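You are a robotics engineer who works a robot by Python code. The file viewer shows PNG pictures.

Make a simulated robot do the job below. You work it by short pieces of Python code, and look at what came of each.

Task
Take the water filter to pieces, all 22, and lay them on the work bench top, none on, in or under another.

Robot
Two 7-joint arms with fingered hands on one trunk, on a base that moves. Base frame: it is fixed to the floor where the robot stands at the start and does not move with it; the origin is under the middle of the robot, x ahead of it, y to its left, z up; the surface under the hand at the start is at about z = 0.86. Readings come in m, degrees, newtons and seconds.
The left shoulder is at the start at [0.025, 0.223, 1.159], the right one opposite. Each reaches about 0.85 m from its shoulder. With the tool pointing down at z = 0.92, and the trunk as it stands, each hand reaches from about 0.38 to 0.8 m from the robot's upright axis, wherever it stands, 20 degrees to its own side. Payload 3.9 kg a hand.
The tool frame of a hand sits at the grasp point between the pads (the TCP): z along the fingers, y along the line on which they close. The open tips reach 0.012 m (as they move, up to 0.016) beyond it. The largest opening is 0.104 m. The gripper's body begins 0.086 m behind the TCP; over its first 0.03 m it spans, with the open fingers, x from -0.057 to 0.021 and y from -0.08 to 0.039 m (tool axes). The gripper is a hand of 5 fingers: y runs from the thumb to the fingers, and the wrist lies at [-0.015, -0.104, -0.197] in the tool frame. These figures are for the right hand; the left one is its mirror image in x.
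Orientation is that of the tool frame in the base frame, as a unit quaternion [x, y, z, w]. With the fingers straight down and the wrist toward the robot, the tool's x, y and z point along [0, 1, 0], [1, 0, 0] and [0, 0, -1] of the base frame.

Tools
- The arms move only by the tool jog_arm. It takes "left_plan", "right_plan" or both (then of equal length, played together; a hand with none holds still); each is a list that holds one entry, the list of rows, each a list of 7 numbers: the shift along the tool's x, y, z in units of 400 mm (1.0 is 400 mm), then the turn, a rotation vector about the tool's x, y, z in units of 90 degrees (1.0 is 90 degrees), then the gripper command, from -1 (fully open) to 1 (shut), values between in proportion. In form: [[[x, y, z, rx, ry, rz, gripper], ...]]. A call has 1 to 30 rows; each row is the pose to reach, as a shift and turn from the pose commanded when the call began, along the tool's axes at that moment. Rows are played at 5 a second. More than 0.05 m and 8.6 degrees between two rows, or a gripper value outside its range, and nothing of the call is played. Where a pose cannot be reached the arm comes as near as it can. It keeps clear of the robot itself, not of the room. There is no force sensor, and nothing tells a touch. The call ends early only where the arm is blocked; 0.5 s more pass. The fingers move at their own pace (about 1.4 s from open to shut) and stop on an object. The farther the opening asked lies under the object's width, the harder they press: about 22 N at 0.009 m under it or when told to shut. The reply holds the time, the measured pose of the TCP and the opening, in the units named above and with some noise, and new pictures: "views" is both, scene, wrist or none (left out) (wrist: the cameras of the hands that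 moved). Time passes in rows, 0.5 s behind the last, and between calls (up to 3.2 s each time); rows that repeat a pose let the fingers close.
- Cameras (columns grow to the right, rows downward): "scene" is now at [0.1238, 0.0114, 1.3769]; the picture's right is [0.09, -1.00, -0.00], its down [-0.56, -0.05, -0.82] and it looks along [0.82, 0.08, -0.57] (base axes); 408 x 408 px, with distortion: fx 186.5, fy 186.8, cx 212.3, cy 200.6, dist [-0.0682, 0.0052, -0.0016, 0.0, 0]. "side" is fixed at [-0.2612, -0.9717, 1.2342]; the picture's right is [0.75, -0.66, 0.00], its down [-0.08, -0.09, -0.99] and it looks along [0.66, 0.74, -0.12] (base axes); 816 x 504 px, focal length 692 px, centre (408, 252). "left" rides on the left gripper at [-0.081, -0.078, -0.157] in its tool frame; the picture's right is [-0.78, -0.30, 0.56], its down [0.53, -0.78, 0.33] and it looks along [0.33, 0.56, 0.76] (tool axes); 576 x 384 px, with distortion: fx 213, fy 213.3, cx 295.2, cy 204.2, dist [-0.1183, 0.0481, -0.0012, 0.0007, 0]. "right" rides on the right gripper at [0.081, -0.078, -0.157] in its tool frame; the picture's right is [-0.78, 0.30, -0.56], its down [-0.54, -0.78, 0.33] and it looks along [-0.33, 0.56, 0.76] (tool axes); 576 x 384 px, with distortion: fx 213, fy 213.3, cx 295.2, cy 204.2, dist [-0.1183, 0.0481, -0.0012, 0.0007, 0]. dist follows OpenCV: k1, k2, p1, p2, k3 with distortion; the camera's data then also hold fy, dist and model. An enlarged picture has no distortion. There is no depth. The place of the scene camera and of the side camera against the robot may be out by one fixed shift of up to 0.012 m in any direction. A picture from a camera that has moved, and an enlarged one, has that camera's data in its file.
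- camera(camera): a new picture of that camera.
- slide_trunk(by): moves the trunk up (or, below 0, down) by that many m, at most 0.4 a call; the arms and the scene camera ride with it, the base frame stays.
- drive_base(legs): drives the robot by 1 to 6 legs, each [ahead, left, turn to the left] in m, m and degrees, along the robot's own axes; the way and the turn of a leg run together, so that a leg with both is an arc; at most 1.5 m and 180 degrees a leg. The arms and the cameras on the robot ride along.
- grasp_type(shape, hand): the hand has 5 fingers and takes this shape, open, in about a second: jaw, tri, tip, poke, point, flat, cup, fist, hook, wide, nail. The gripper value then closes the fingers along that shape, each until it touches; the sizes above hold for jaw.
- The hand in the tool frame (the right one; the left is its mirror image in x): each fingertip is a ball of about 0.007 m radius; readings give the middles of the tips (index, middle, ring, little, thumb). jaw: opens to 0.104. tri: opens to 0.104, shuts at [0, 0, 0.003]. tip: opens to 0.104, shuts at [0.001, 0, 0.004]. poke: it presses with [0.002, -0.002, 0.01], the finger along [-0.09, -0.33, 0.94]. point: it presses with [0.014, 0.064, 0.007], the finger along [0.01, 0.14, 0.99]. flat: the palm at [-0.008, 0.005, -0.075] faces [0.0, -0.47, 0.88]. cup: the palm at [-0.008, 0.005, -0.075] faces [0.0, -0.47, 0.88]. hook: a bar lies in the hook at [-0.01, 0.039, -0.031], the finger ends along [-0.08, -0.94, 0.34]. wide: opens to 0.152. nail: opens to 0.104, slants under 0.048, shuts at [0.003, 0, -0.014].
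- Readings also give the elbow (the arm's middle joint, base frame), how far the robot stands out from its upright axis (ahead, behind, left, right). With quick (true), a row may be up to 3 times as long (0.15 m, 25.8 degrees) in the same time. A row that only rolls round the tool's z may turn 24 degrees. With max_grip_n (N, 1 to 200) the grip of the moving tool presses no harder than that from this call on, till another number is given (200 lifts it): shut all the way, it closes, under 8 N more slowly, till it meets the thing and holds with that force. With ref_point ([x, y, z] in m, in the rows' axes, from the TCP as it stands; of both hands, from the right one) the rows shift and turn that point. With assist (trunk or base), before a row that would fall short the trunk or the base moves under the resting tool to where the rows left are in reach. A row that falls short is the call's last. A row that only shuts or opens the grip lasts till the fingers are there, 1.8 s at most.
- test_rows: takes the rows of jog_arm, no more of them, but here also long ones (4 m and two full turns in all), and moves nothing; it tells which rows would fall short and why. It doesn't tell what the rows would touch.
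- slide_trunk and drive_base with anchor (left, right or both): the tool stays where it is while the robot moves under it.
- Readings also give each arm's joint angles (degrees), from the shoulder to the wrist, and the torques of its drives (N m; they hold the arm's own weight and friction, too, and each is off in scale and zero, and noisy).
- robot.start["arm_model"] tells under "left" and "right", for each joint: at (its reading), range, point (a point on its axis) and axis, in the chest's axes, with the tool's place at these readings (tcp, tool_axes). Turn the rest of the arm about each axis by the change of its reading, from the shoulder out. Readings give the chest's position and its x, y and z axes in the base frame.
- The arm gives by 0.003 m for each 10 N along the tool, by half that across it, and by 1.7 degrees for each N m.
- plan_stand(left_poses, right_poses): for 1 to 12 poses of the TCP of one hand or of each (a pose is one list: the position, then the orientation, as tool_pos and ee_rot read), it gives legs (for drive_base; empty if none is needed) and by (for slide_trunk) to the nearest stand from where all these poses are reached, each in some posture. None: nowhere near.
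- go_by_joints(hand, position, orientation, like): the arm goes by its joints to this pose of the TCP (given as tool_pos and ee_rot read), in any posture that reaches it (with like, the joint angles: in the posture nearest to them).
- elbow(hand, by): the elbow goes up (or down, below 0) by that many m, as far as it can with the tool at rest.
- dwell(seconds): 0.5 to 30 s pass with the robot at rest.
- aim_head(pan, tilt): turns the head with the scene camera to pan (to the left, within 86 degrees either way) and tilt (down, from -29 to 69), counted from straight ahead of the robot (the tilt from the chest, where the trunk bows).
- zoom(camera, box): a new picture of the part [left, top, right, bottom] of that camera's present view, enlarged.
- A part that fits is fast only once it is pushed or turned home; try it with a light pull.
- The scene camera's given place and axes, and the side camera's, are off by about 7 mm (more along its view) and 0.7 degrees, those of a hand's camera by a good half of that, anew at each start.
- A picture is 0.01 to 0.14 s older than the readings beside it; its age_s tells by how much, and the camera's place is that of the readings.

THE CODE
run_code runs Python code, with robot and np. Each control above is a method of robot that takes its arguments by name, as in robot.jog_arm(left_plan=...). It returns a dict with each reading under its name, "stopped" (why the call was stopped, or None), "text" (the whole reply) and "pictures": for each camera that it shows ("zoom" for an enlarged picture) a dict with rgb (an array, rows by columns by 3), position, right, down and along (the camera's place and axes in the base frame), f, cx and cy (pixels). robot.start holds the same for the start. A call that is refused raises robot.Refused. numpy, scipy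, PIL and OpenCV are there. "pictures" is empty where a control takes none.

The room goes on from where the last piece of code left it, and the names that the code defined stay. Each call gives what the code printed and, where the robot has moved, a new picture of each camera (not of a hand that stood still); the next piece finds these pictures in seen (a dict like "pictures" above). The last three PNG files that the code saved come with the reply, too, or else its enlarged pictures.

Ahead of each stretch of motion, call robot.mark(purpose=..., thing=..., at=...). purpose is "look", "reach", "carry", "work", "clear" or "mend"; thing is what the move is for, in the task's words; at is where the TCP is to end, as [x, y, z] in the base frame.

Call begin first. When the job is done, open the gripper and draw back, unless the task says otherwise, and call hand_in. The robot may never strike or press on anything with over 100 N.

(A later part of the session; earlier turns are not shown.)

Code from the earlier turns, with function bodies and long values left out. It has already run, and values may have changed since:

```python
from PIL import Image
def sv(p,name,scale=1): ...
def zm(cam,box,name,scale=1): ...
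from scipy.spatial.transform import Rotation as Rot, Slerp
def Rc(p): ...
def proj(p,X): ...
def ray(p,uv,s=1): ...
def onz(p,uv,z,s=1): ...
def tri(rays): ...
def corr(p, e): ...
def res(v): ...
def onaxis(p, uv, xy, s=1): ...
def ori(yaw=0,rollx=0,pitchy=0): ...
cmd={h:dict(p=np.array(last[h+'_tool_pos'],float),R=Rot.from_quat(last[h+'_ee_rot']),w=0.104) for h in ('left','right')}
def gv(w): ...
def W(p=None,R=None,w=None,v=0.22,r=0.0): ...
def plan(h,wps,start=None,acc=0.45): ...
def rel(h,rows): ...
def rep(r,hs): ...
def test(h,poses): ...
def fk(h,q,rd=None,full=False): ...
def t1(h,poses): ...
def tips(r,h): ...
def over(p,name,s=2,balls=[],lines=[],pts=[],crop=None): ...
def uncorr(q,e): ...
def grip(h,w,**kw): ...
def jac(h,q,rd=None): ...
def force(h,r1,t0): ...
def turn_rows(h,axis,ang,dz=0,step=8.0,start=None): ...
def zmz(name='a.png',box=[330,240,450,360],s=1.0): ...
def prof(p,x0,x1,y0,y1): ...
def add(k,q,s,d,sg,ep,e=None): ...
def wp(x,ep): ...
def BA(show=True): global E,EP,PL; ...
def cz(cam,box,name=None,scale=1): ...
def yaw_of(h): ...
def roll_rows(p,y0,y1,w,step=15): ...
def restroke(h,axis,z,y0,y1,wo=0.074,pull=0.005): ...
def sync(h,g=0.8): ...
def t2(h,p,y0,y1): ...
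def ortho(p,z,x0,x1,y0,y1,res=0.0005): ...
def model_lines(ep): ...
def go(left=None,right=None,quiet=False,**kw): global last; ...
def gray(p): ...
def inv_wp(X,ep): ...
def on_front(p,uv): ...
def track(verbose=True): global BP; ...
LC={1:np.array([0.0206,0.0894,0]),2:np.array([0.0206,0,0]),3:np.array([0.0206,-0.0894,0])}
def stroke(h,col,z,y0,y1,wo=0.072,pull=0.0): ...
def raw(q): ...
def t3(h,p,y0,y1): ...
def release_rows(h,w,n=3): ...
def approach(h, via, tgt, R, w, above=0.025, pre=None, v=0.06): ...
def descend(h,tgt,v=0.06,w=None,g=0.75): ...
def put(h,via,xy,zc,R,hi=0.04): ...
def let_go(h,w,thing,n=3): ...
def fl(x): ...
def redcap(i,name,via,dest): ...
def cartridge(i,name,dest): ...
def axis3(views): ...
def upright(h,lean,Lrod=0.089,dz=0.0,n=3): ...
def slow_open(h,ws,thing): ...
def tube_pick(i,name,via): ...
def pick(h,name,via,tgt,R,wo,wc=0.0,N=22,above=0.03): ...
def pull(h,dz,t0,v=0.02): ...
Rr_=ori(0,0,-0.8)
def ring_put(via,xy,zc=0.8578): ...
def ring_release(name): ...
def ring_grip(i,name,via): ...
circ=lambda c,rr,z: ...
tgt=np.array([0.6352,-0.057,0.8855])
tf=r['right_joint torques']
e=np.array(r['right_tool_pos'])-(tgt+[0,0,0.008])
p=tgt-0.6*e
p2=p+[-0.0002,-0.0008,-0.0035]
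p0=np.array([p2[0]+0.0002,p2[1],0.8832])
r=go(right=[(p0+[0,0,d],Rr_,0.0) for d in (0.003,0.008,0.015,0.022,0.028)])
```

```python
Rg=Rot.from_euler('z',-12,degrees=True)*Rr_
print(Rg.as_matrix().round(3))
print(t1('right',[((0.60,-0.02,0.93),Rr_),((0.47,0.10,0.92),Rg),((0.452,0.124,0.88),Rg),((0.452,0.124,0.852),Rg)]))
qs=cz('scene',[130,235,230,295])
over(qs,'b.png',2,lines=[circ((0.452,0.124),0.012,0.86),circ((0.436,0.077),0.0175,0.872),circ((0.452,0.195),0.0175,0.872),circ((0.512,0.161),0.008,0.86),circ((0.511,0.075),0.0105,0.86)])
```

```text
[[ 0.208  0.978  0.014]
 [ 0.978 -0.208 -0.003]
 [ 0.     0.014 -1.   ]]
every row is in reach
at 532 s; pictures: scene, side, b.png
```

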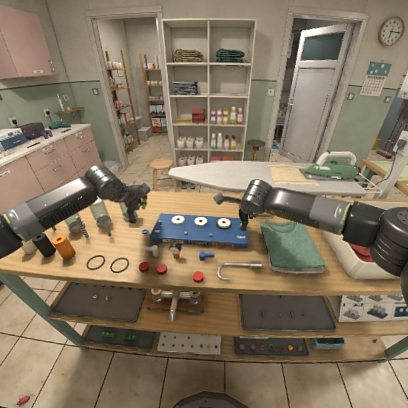

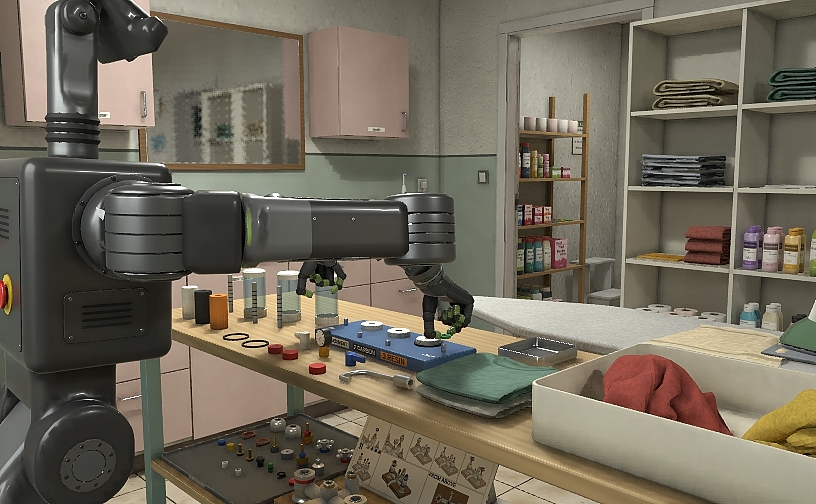

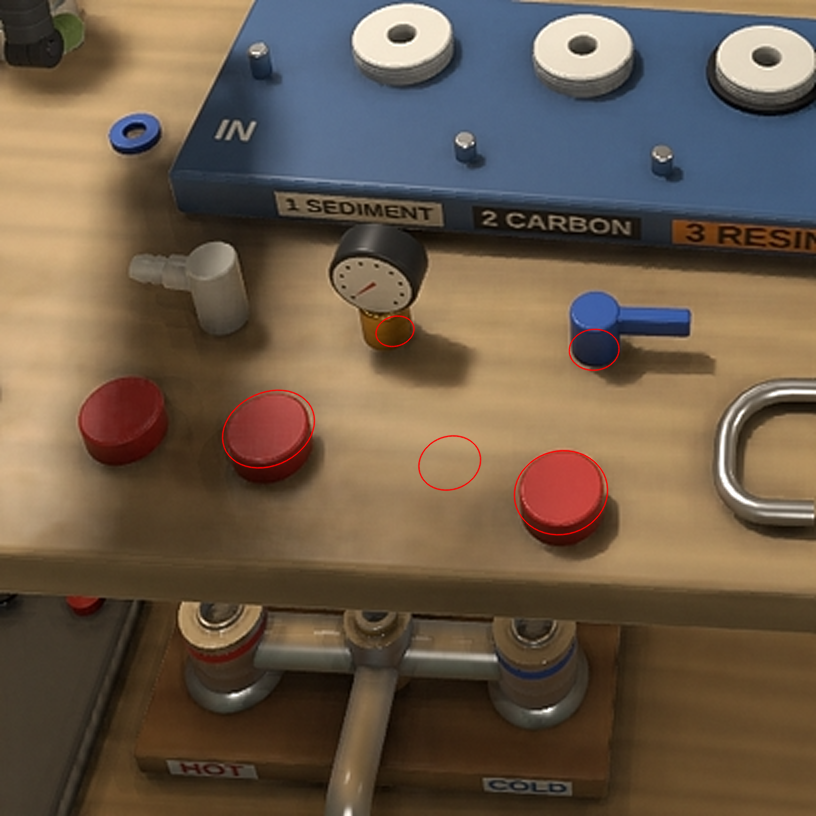

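```python
xy=(0.452,0.125)
r=go(right=plan('right',[W((0.625,-0.048,0.922),r=0.01,v=0.1),W((0.47,0.085,0.922),Rg,r=0.04,v=0.2),W((*xy,0.895),r=0.015,v=0.15),W((*xy,0.863),v=0.08),W((*xy,0.852),v=0.03)],acc=0.35))
print(r['right_fingertips'][0],r['right_fingertips'][4])
qb=cz('right',[215,165,365,295],'b.png'); qa=cz('side',[275,325,365,381],'a.png')
```

```text
right t 535.3 pos [0.4511 0.1249 0.8536] err mm [-0.9 -0.1  1.6] deg [-0.  -0.1  0.1] w 0.0184 q [79.8, -5.9, -98.0, 85.2, -138.6, 92.8, -73.7] tq [12.83, -1.28, 4.81, 1.17, -0.48, 0.1, 0.16]
[0.0032, 0.0157, -0.0123] [0.002, -0.0185, -0.0153]
at 535 s; pictures: scene, right, side, b.png, a.png
```

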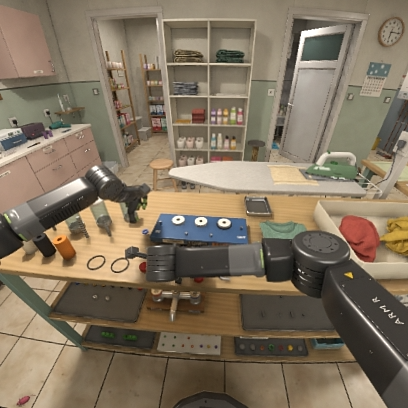

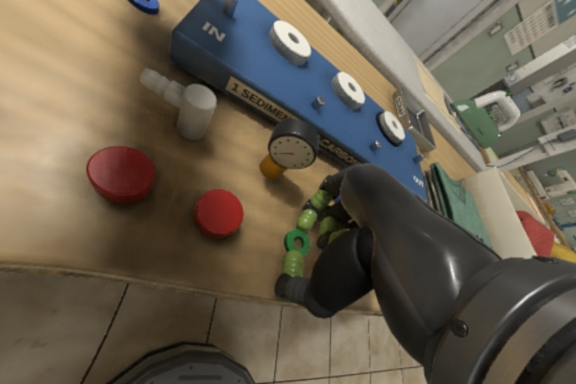

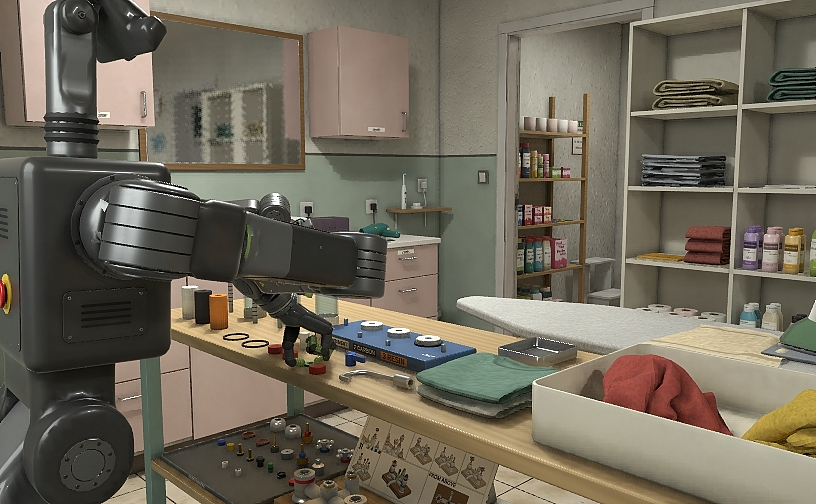

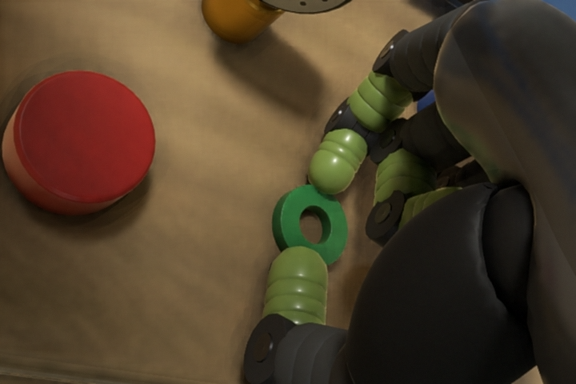

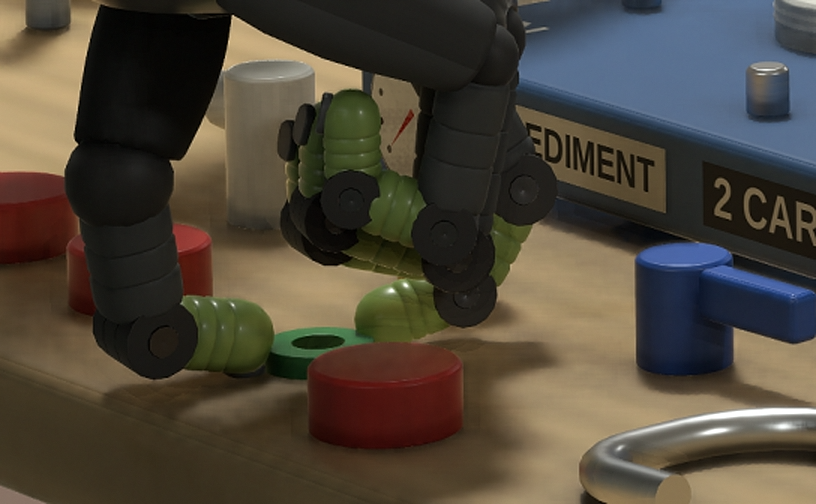

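```python
c=cmd['right']; robot.mark(purpose='clear',thing='green washer',at=[0.47,-0.21,1.15])
rows=[(c['p']+[0,0,0.001],Rg,0.034),(c['p']+[0,0,0.0015],Rg,0.034),(c['p']+[0,0,0.003],Rg,0.034)]
st=dict(p=rows[-1][0],R=Rg,w=0.034)
go(right=rows+plan('right',[W((0.452,0.123,0.89),v=0.12),W((0.455,0.10,0.96),r=0.04,w=0.045,v=0.2),W((0.47,-0.21,1.15),ori(0),w=0.104,v=0.24)],start=st))
BP=track(); a3=wp(LC[3],BP)[:2]; print(a3)
print(t1('left',[((0.64,0.1,0.95),Rr_),((*a3,0.93),Rr_),((*a3,0.886),Rr_),((*a3,0.93),Rr_),((0.62,0.2,0.93),Rr_),((0.54,0.335,0.91),Rr_),((0.54,0.335,0.858),Rr_)]))
qa=cz('side',[400,322,460,360]); over(qa,'a.png',1,lines=[circ(a3,0.028,0.896),circ(a3,0.028,0.892),circ(a3,0.02375,0.9035)])
qs=cz('scene',[205,208,245,240]); over(qs,'b.png',2,lines=[circ(a3,0.028,0.896),circ(a3,0.02375,0.9035)])
```

```text
right t 539.2 pos [ 0.4729 -0.211   1.151 ] err mm [ 2.9 -1.   1. ] deg [-0.1  0.1  0.2] w 0.0987 q [108.1, 51.9, -73.7, 111.3, -102.6, 93.6, -123.0] tq [11.77, -2.28, 5.92, -1.07, -0.68, -0.27, 0.32]
base [0.6335 0.099  0.0038] n 6 rms 0.01
[0.6541 0.0097]
every row is in reach
at 539 s; pictures: scene, right, side, a.png, b.png
```

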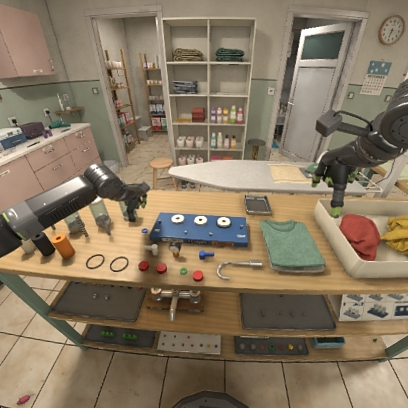

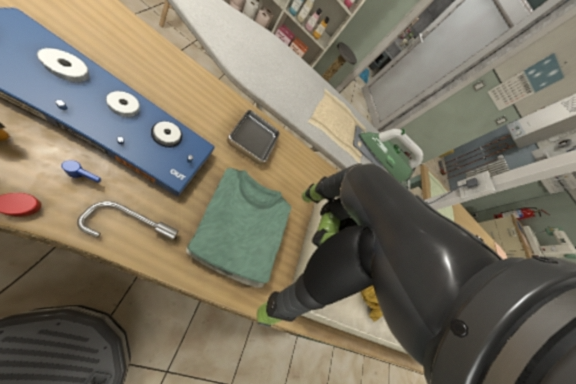

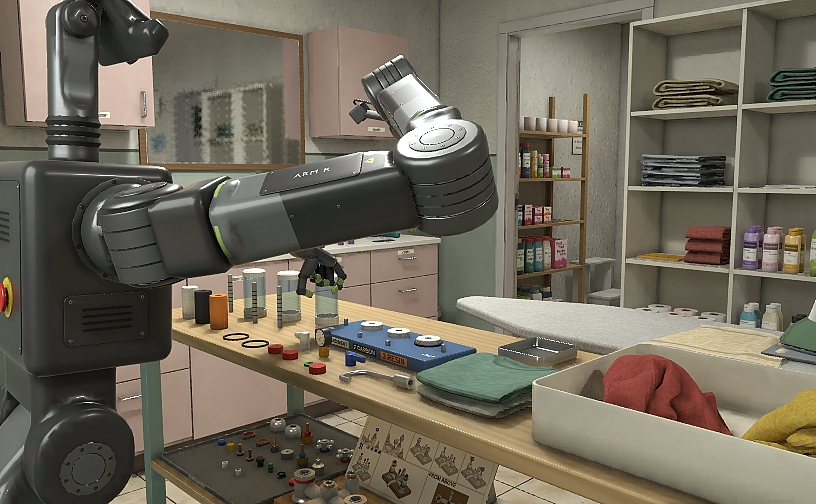

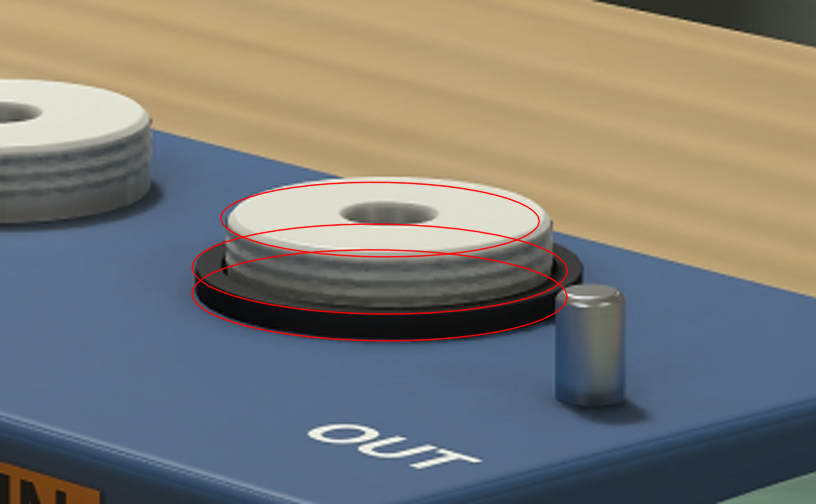

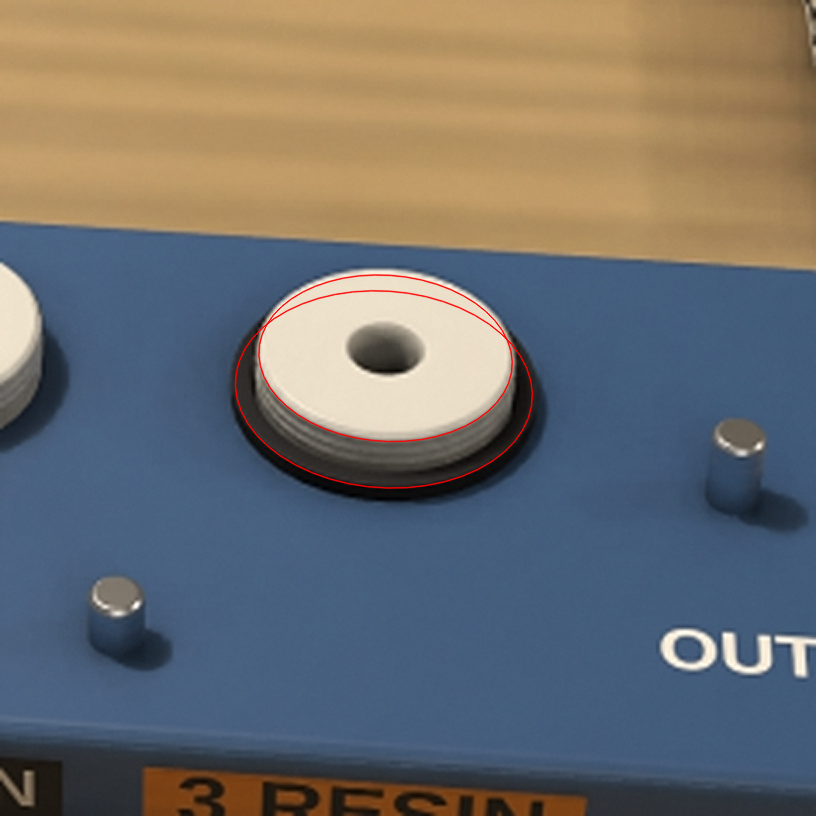

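```python
tgt=np.array([a3[0]+0.0012,a3[1]-0.0002,0.8905])
robot.mark(purpose='reach',thing='black ring 3',at=fl(tgt))
approach('left',[W((0.645,0.06,0.95),r=0.03,w=0.0565)],tgt,Rr_,0.0565,above=0.02)
sync('left',0.7)
r=go(left=plan('left',[W(tgt+[0,0,0.007],Rr_,v=0.04)])); tf=r['left_joint torques']
print(r['left_fingertips'][0],r['left_fingertips'][4],tips(r,'left')[[0,4]])
qa=cz('side',[395,310,465,355],'a.png'); qb=cz('left',[200,170,400,330],'b.png')
```

```text
left t 541.6 pos [0.6582 0.0098 0.9095] err mm [ 2.9  0.3 -1. ] deg [-0.1  0.2 -0. ] w 0.0562 q [80.4, 7.8, -79.6, 59.9, 44.8, -68.3, 56.4] tq [20.03, 0.24, 5.74, 1.41, -0.64, 0.45, 0.02]
left t 542.5 pos [0.6551 0.0087 0.8966] err mm [-0.2 -0.8 -0.9] deg [-0.1  0.1 -0. ] w 0.0562 q [80.4, 8.2, -81.6, 60.5, 45.1, -67.1, 57.9] tq [20.64, 0.1, 6.58, 1.24, -0.44, 0.26, -0.01]
[-0.0001, 0.0347, -0.0081] [0.0004, -0.0362, -0.0081] [[0.6897 0.0086 0.9051]
 [0.6188 0.0091 0.9042]]
at 543 s; pictures: scene, left, side, a.png, b.png
```

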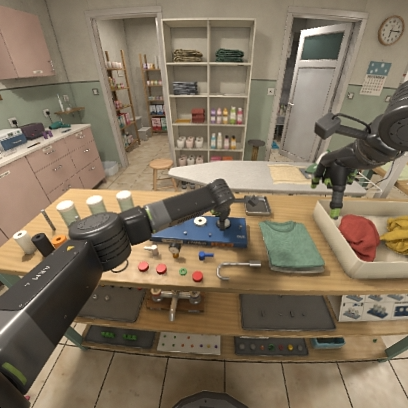

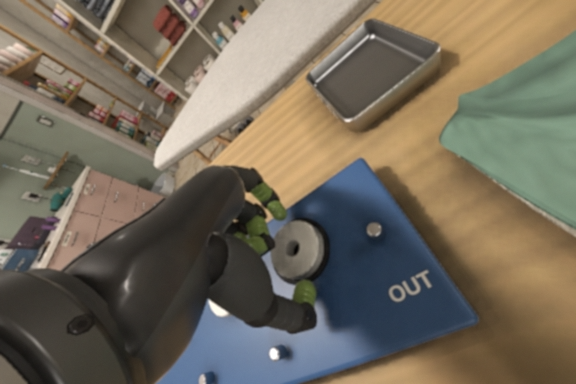

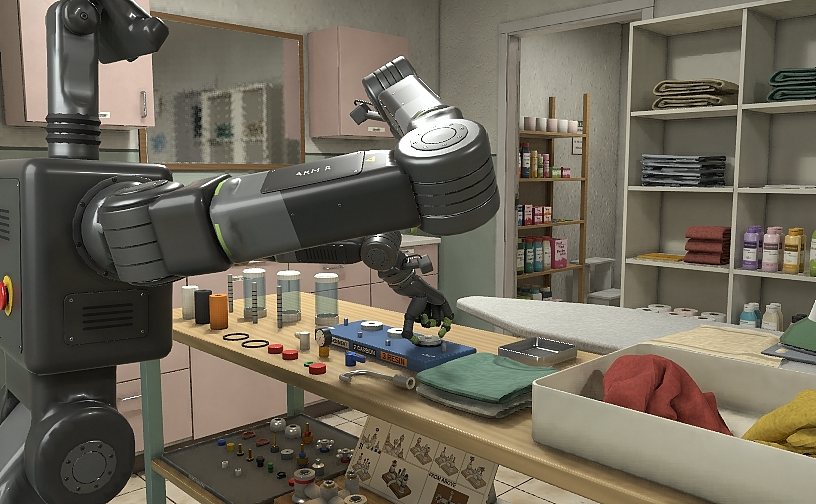

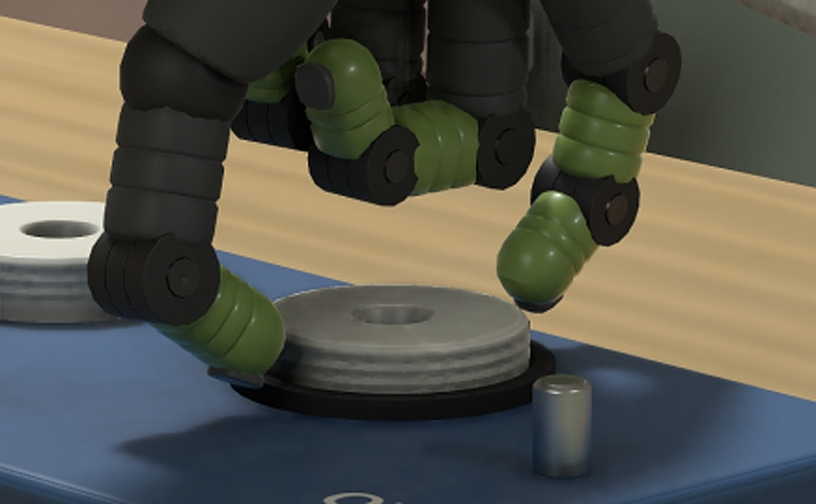

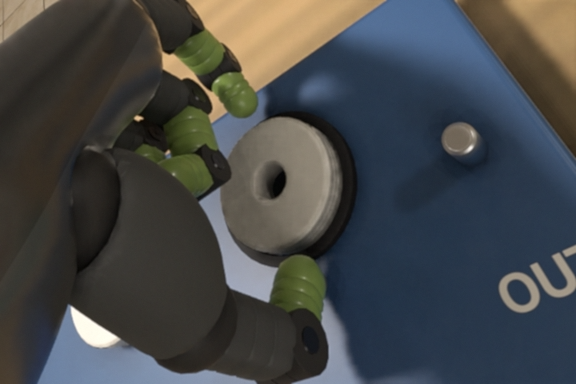

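```python
e=np.array(r['left_tool_pos'])-(tgt+[0,0,0.007]); p=tgt-0.6*e
r=go(left=[(p+[0,0,0.003],Rr_,0.0565),(p,Rr_,0.0565)],max_grip_n=7); print(force('left',r,tf),tips(r,'left')[[0,4]])
qa=cz('side',[395,310,465,355],'a.png'); qb=cz('left',[200,170,400,330],'b.png')
```

```text
left t 543.2 pos [0.6567 0.0091 0.8922] err mm [ 1.2 -0.9  1.2] deg [-0.1  0.1 -0. ] w 0.0559 q [79.8, 8.0, -81.7, 60.0, 44.7, -66.6, 58.0] tq [18.8, -0.86, 5.59, 0.73, -0.61, 0.36, -0.06]
[ 2.8 -0.6 -3.8] [[0.6913 0.009  0.9007]
 [0.6204 0.0095 0.8998]]
at 543 s; pictures: scene, left, side, a.png, b.png
```

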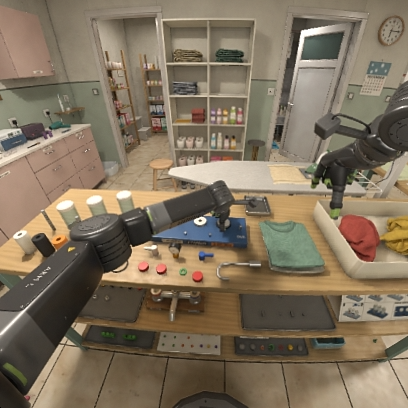

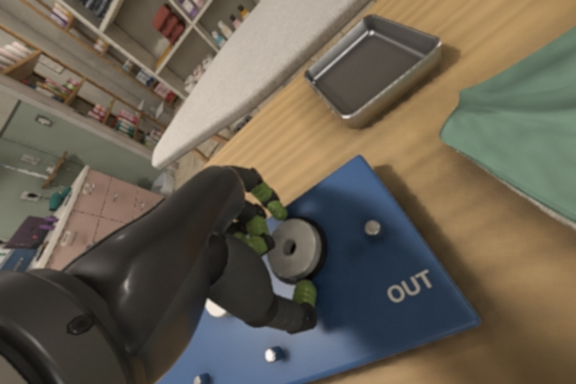

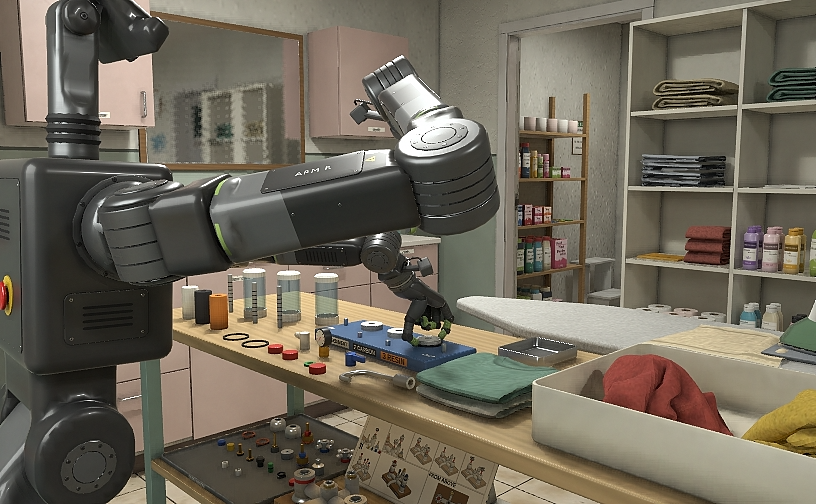

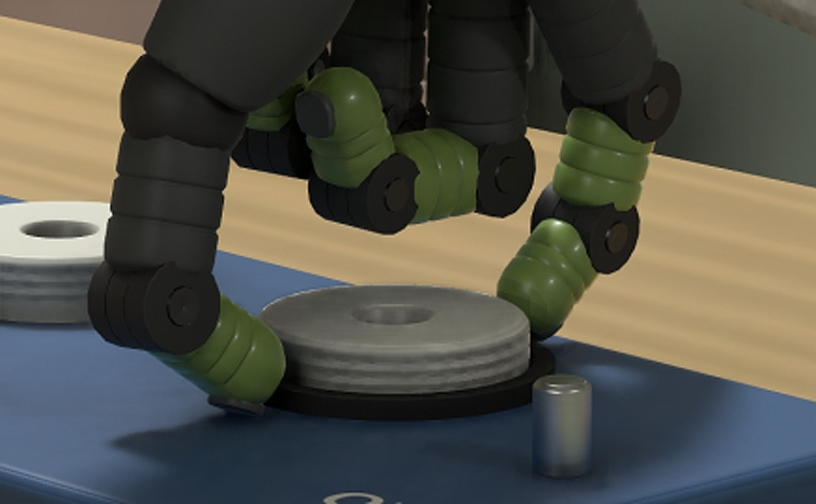

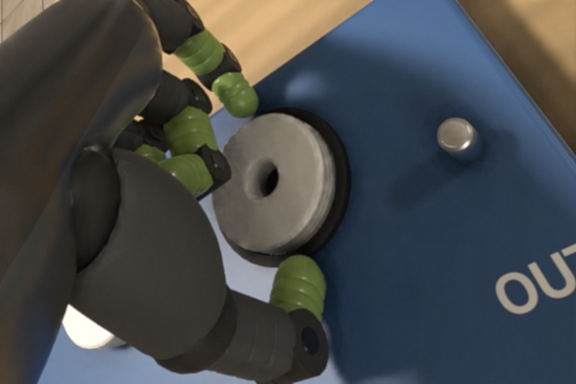

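```python
p=p+[-0.0005,0,0]
r=go(left=[(p-[0,0,.0015],Rr_,0.051),(p-[0,0,.003],Rr_,0.045),(p-[0,0,.0035],Rr_,0.0)],max_grip_n=7)
print(force('left',r,tf),tips(r,'left')[[0,4]], r['left_fingertips'][0],r['left_fingertips'][4])
qa=cz('side',[395,310,465,355],'a.png'); qb=cz('left',[200,170,400,330],'b.png')
```

```text
left t 544.3 pos [0.6559 0.0093 0.8887] err mm [ 0.9 -0.7  1.2] deg [-0.1 -0.1 -0.2] w 0.0538 q [79.6, 8.0, -81.8, 59.9, 44.4, -66.3, 58.1] tq [17.61, -1.04, 5.06, 0.97, -0.26, 0.28, -0.03]
[ 1.9 -1.2 -5.5] [[0.6878 0.0099 0.8983]
 [0.6225 0.0098 0.8996]] [0.0007, 0.032, -0.0091] [0.0004, -0.0332, -0.0114]
at 544 s; pictures: scene, side, a.png, b.png
```

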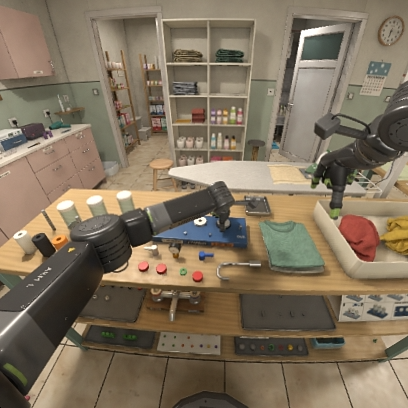

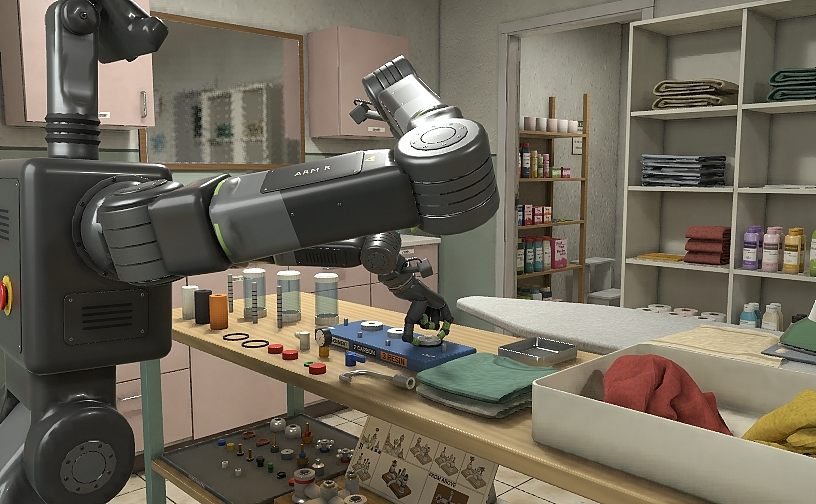

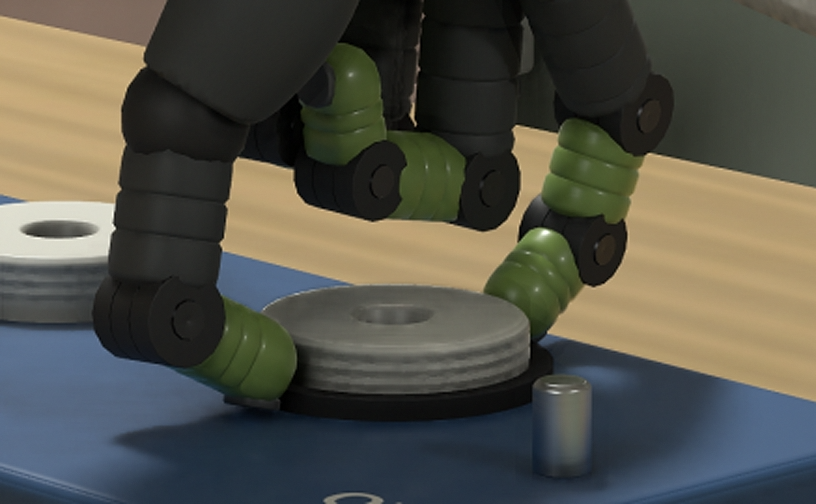

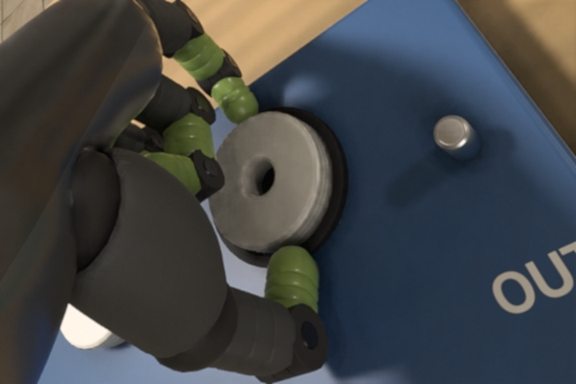

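```python
robot.mark(purpose='carry',thing='black ring 3',at=[0.54,0.337,0.859])
p0=np.array([p[0],p[1],0.8890])
r=go(left=[(p0+[0,0,d],Rr_,0.0) for d in (0.002,0.005,0.011,0.018,0.025)])
print(force('left',r,tf),r['left_fingertips'][0],r['left_fingertips'][4])
qa=cz('side',[395,305,465,350],'a.png'); qb=cz('left',[200,170,400,330],'b.png')
```

```text
left t 545.8 pos [0.6555 0.0085 0.9146] err mm [ 0.5 -1.5  0.6] deg [-0.2  0.2 -0.2] w 0.0536 q [81.4, 8.6, -80.4, 61.6, 45.7, -69.0, 57.3] tq [20.74, -0.28, 6.35, 0.78, -0.53, 0.24, 0.0]
[ 0.7  0.2 -0.5] [0.0007, 0.032, -0.0091] [0.0004, -0.0332, -0.0114]
at 546 s; pictures: scene, left, side, a.png, b.png
```

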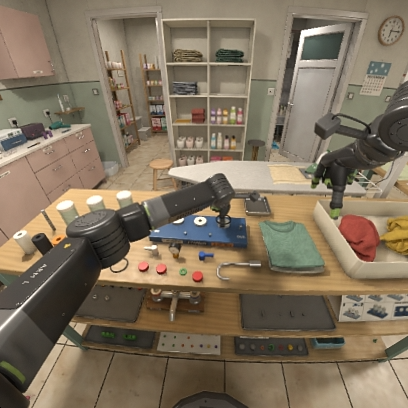

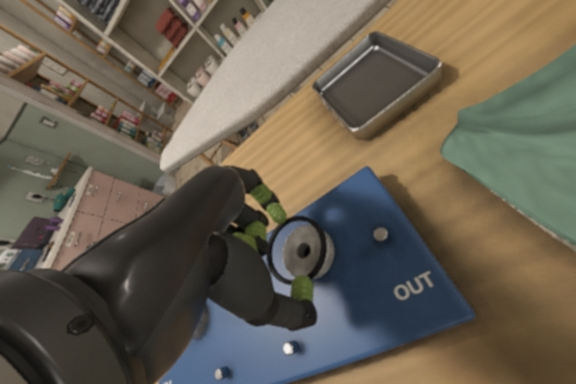

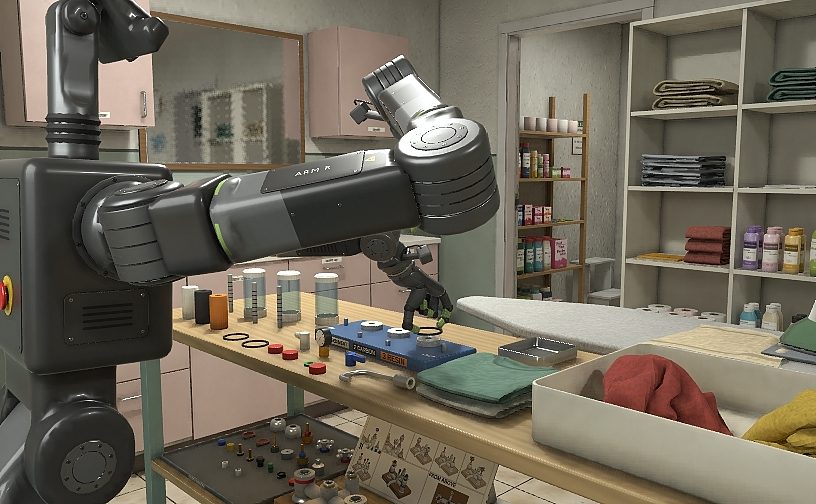

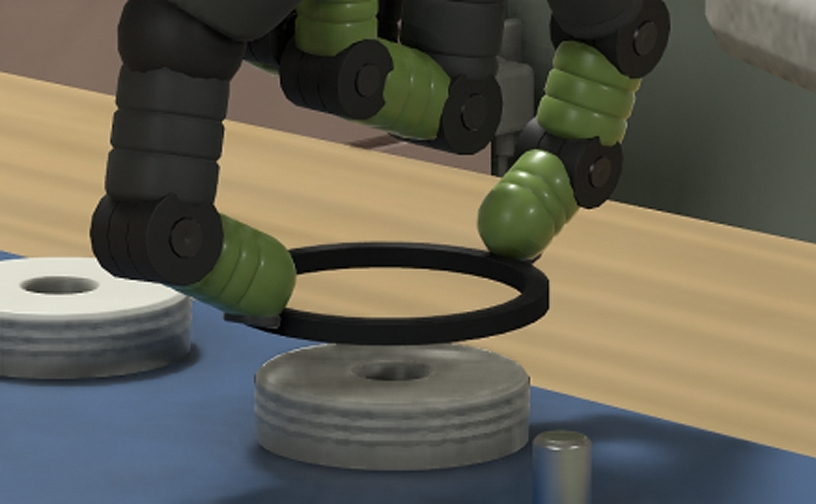

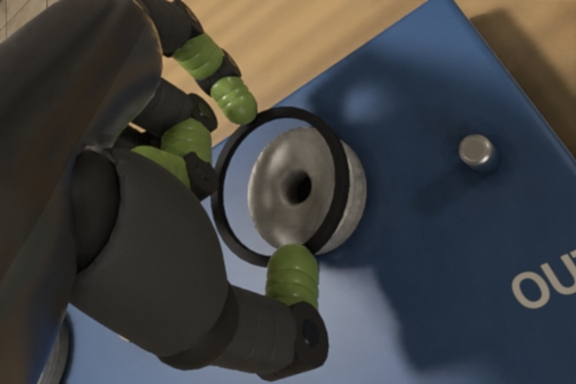

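```python
r=ring_put([W((0.654,0.016,0.930),r=0.012,v=0.1),W((0.60,0.28,0.930),r=0.05,v=0.2),W((0.547,0.333,0.917),r=0.015,v=0.18)],(0.540,0.337),zc=0.8578)
qa=cz('side',[245,295,335,351],'a.png'); qb=cz('left',[180,130,420,330],'b.png')
```

```text
left t 549.1 pos [0.5399 0.3374 0.859 ] err mm [-0.1  0.4  1.2] deg [-0.2  0.2 -0. ] w 0.0532 q [67.7, 63.0, -77.4, 97.8, 52.0, -52.3, 44.9] tq [11.31, 3.65, 6.18, -0.09, -0.24, 0.17, -0.1]
[-0.0001, 0.0311, -0.0104] [0.0015, -0.0329, -0.0104]
at 549 s; pictures: scene, left, side, a.png, b.png
```

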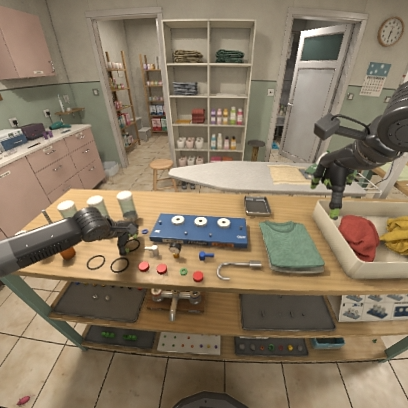

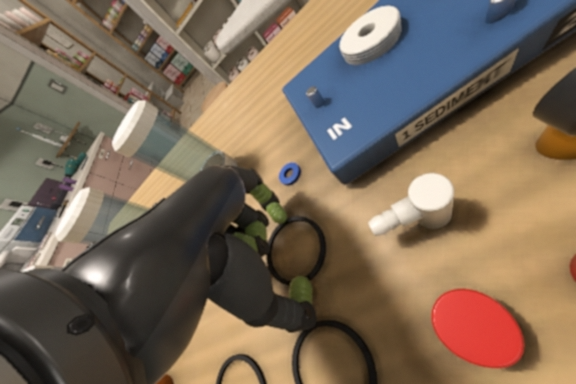

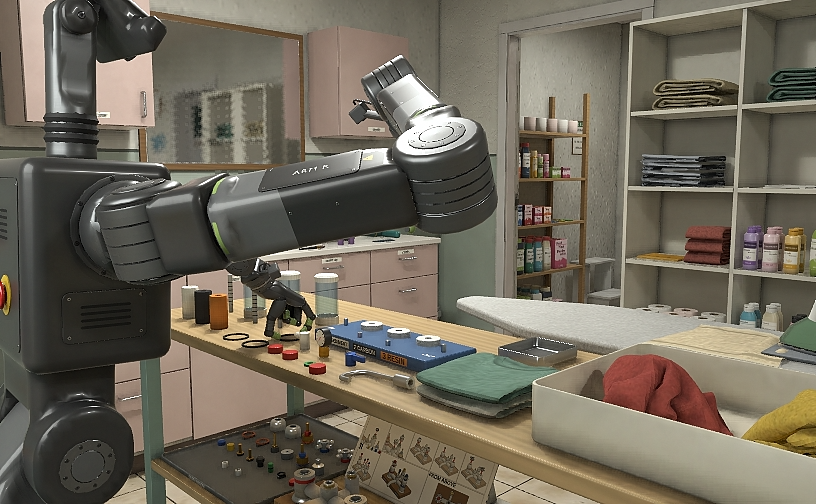

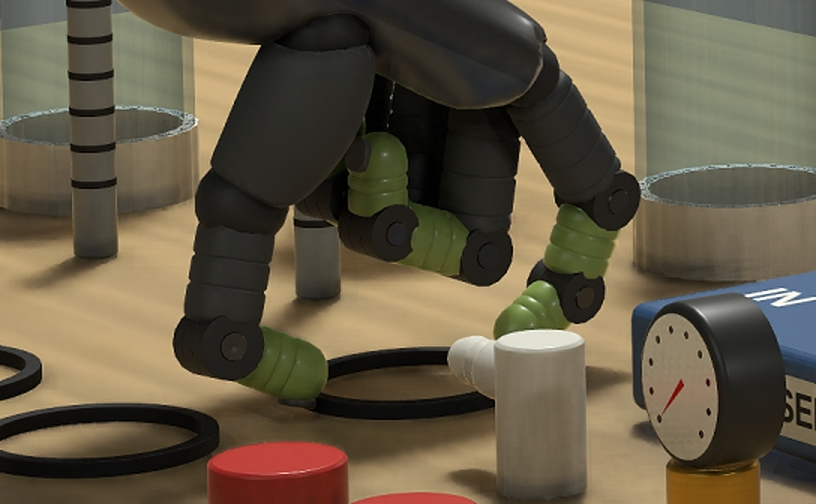

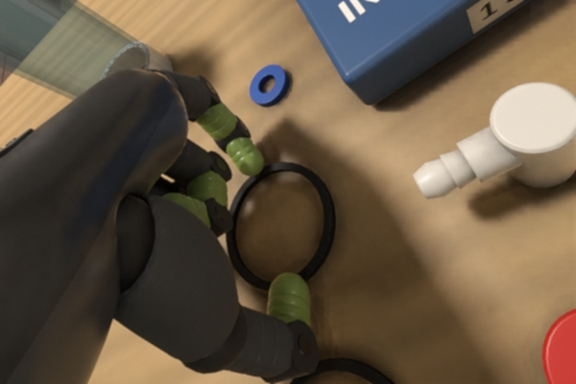

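```python
c=cmd['left']; robot.mark(purpose='clear',thing='black ring 3',at=[0.47,0.23,1.15])
rows=[(c['p']+[0,0,d],Rr_,0.0565) for d in (0.002,0.004,0.005)]
st=dict(p=rows[-1][0],R=Rr_,w=0.0565)
go(left=rows+plan('left',[W((0.540,0.337,0.89),v=0.1),W((0.535,0.33,0.97),r=0.04,w=0.065,v=0.2),W((0.47,0.23,1.15),ori(0),w=0.104,v=0.24)],start=st))
qa=cz('side',[170,255,350,380],'a.png'); qb=cz('side',[290,300,490,410],'b.png'); qs=cz('scene',[0,170,290,320]); sv(qs,'c.png',2)
```

```text
left t 552.2 pos [0.4702 0.2307 1.1488] err mm [ 0.2  0.7 -1.2] deg [-0.3 -0.   0. ] w 0.1037 q [100.3, 53.9, -65.3, 111.9, 74.7, -96.4, 53.6] tq [13.72, -1.37, 6.64, -1.75, -0.53, 0.43, -0.04]
at 552 s; pictures: scene, left, side, a.png, b.png, c.png
```

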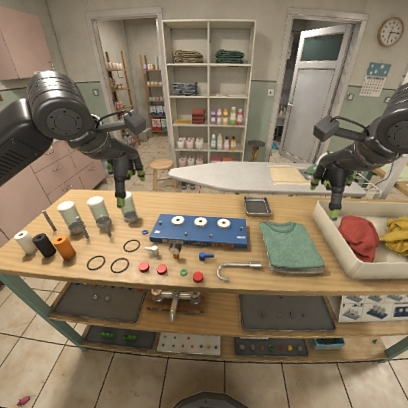

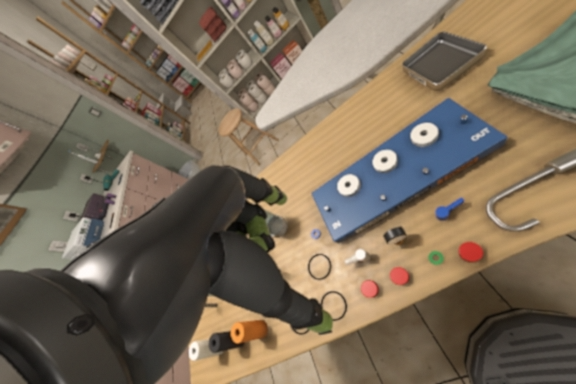

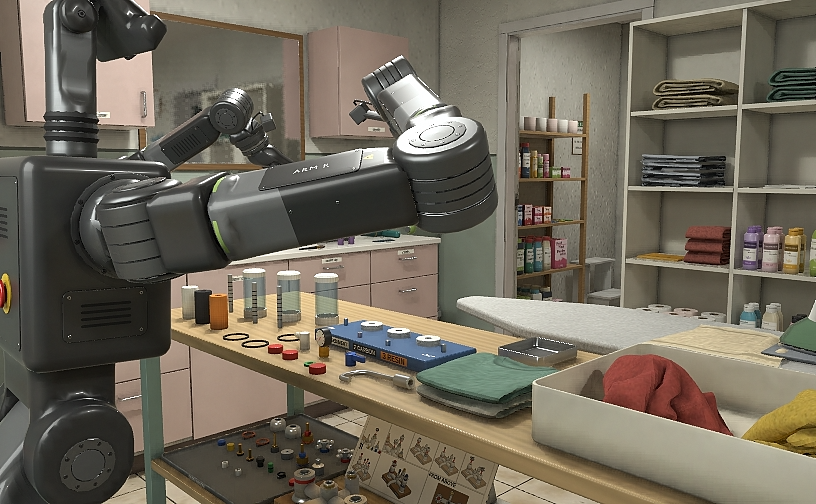

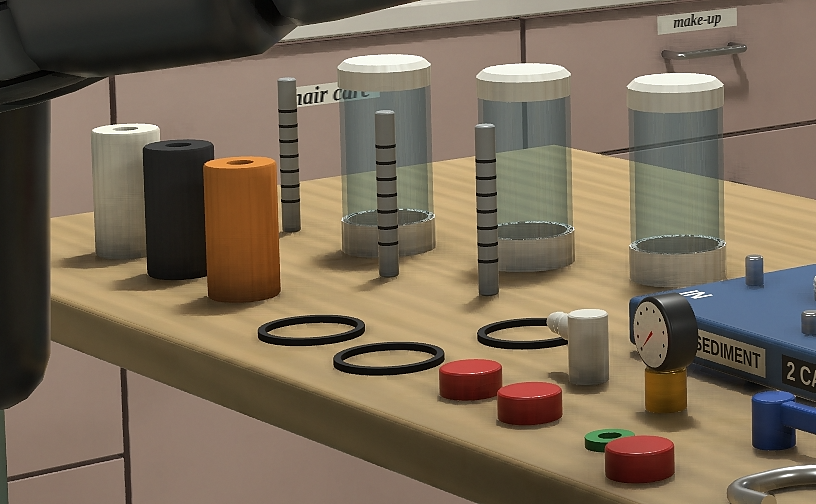

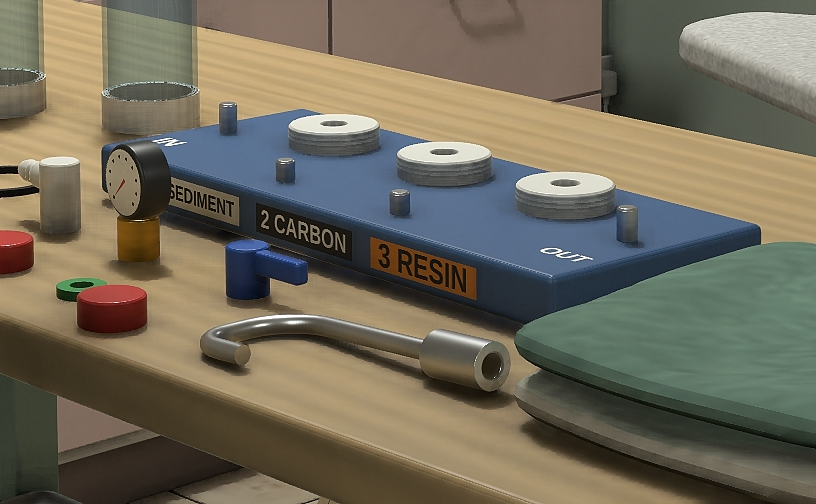

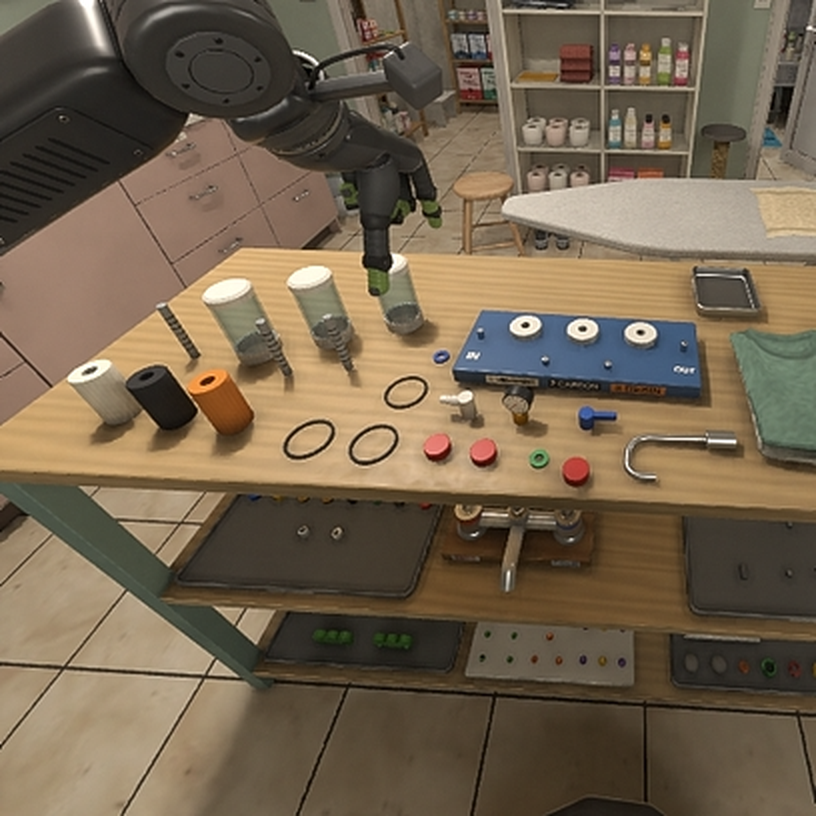

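```python
qa=cz('left',[300,90,520,250],'a.png')
qb=cz('left',[300,190,576,340],'b.png')
qc=cz('right',[30,30,300,260],'c.png')
```

```text
at 552 s; pictures: a.png, b.png, c.png
```

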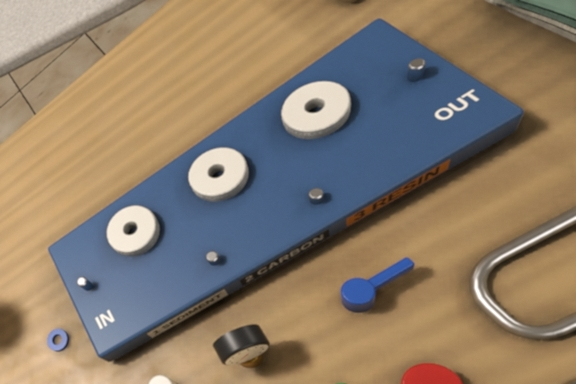

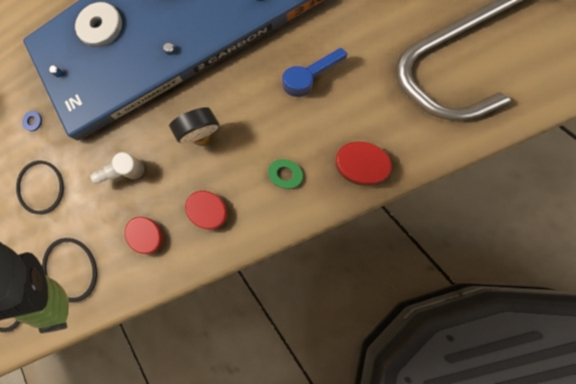

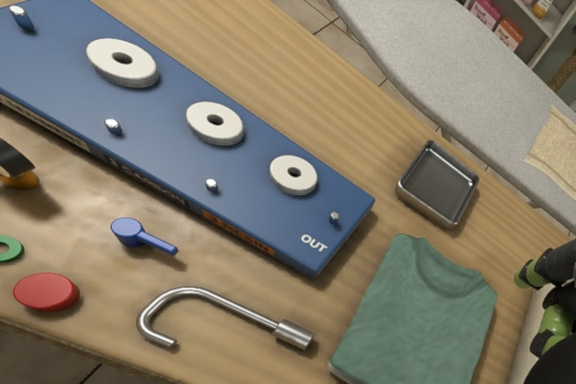

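```python
s0=np.asarray(robot.start['pictures']['side']['rgb']).astype(np.uint8); s1=np.asarray(robot.camera(camera='side')['pictures']['side']['rgb']).astype(np.uint8)
Image.fromarray(np.vstack([s0[200:504],s1[200:504]])).resize((1632,1216),Image.BICUBIC).save('a.png')
qb=cz('side',[332,358,432,400],'b.png')
qc=cz('side',[220,260,350,335],'c.png')
```

```text
at 552 s; pictures: a.png, b.png, c.png
```

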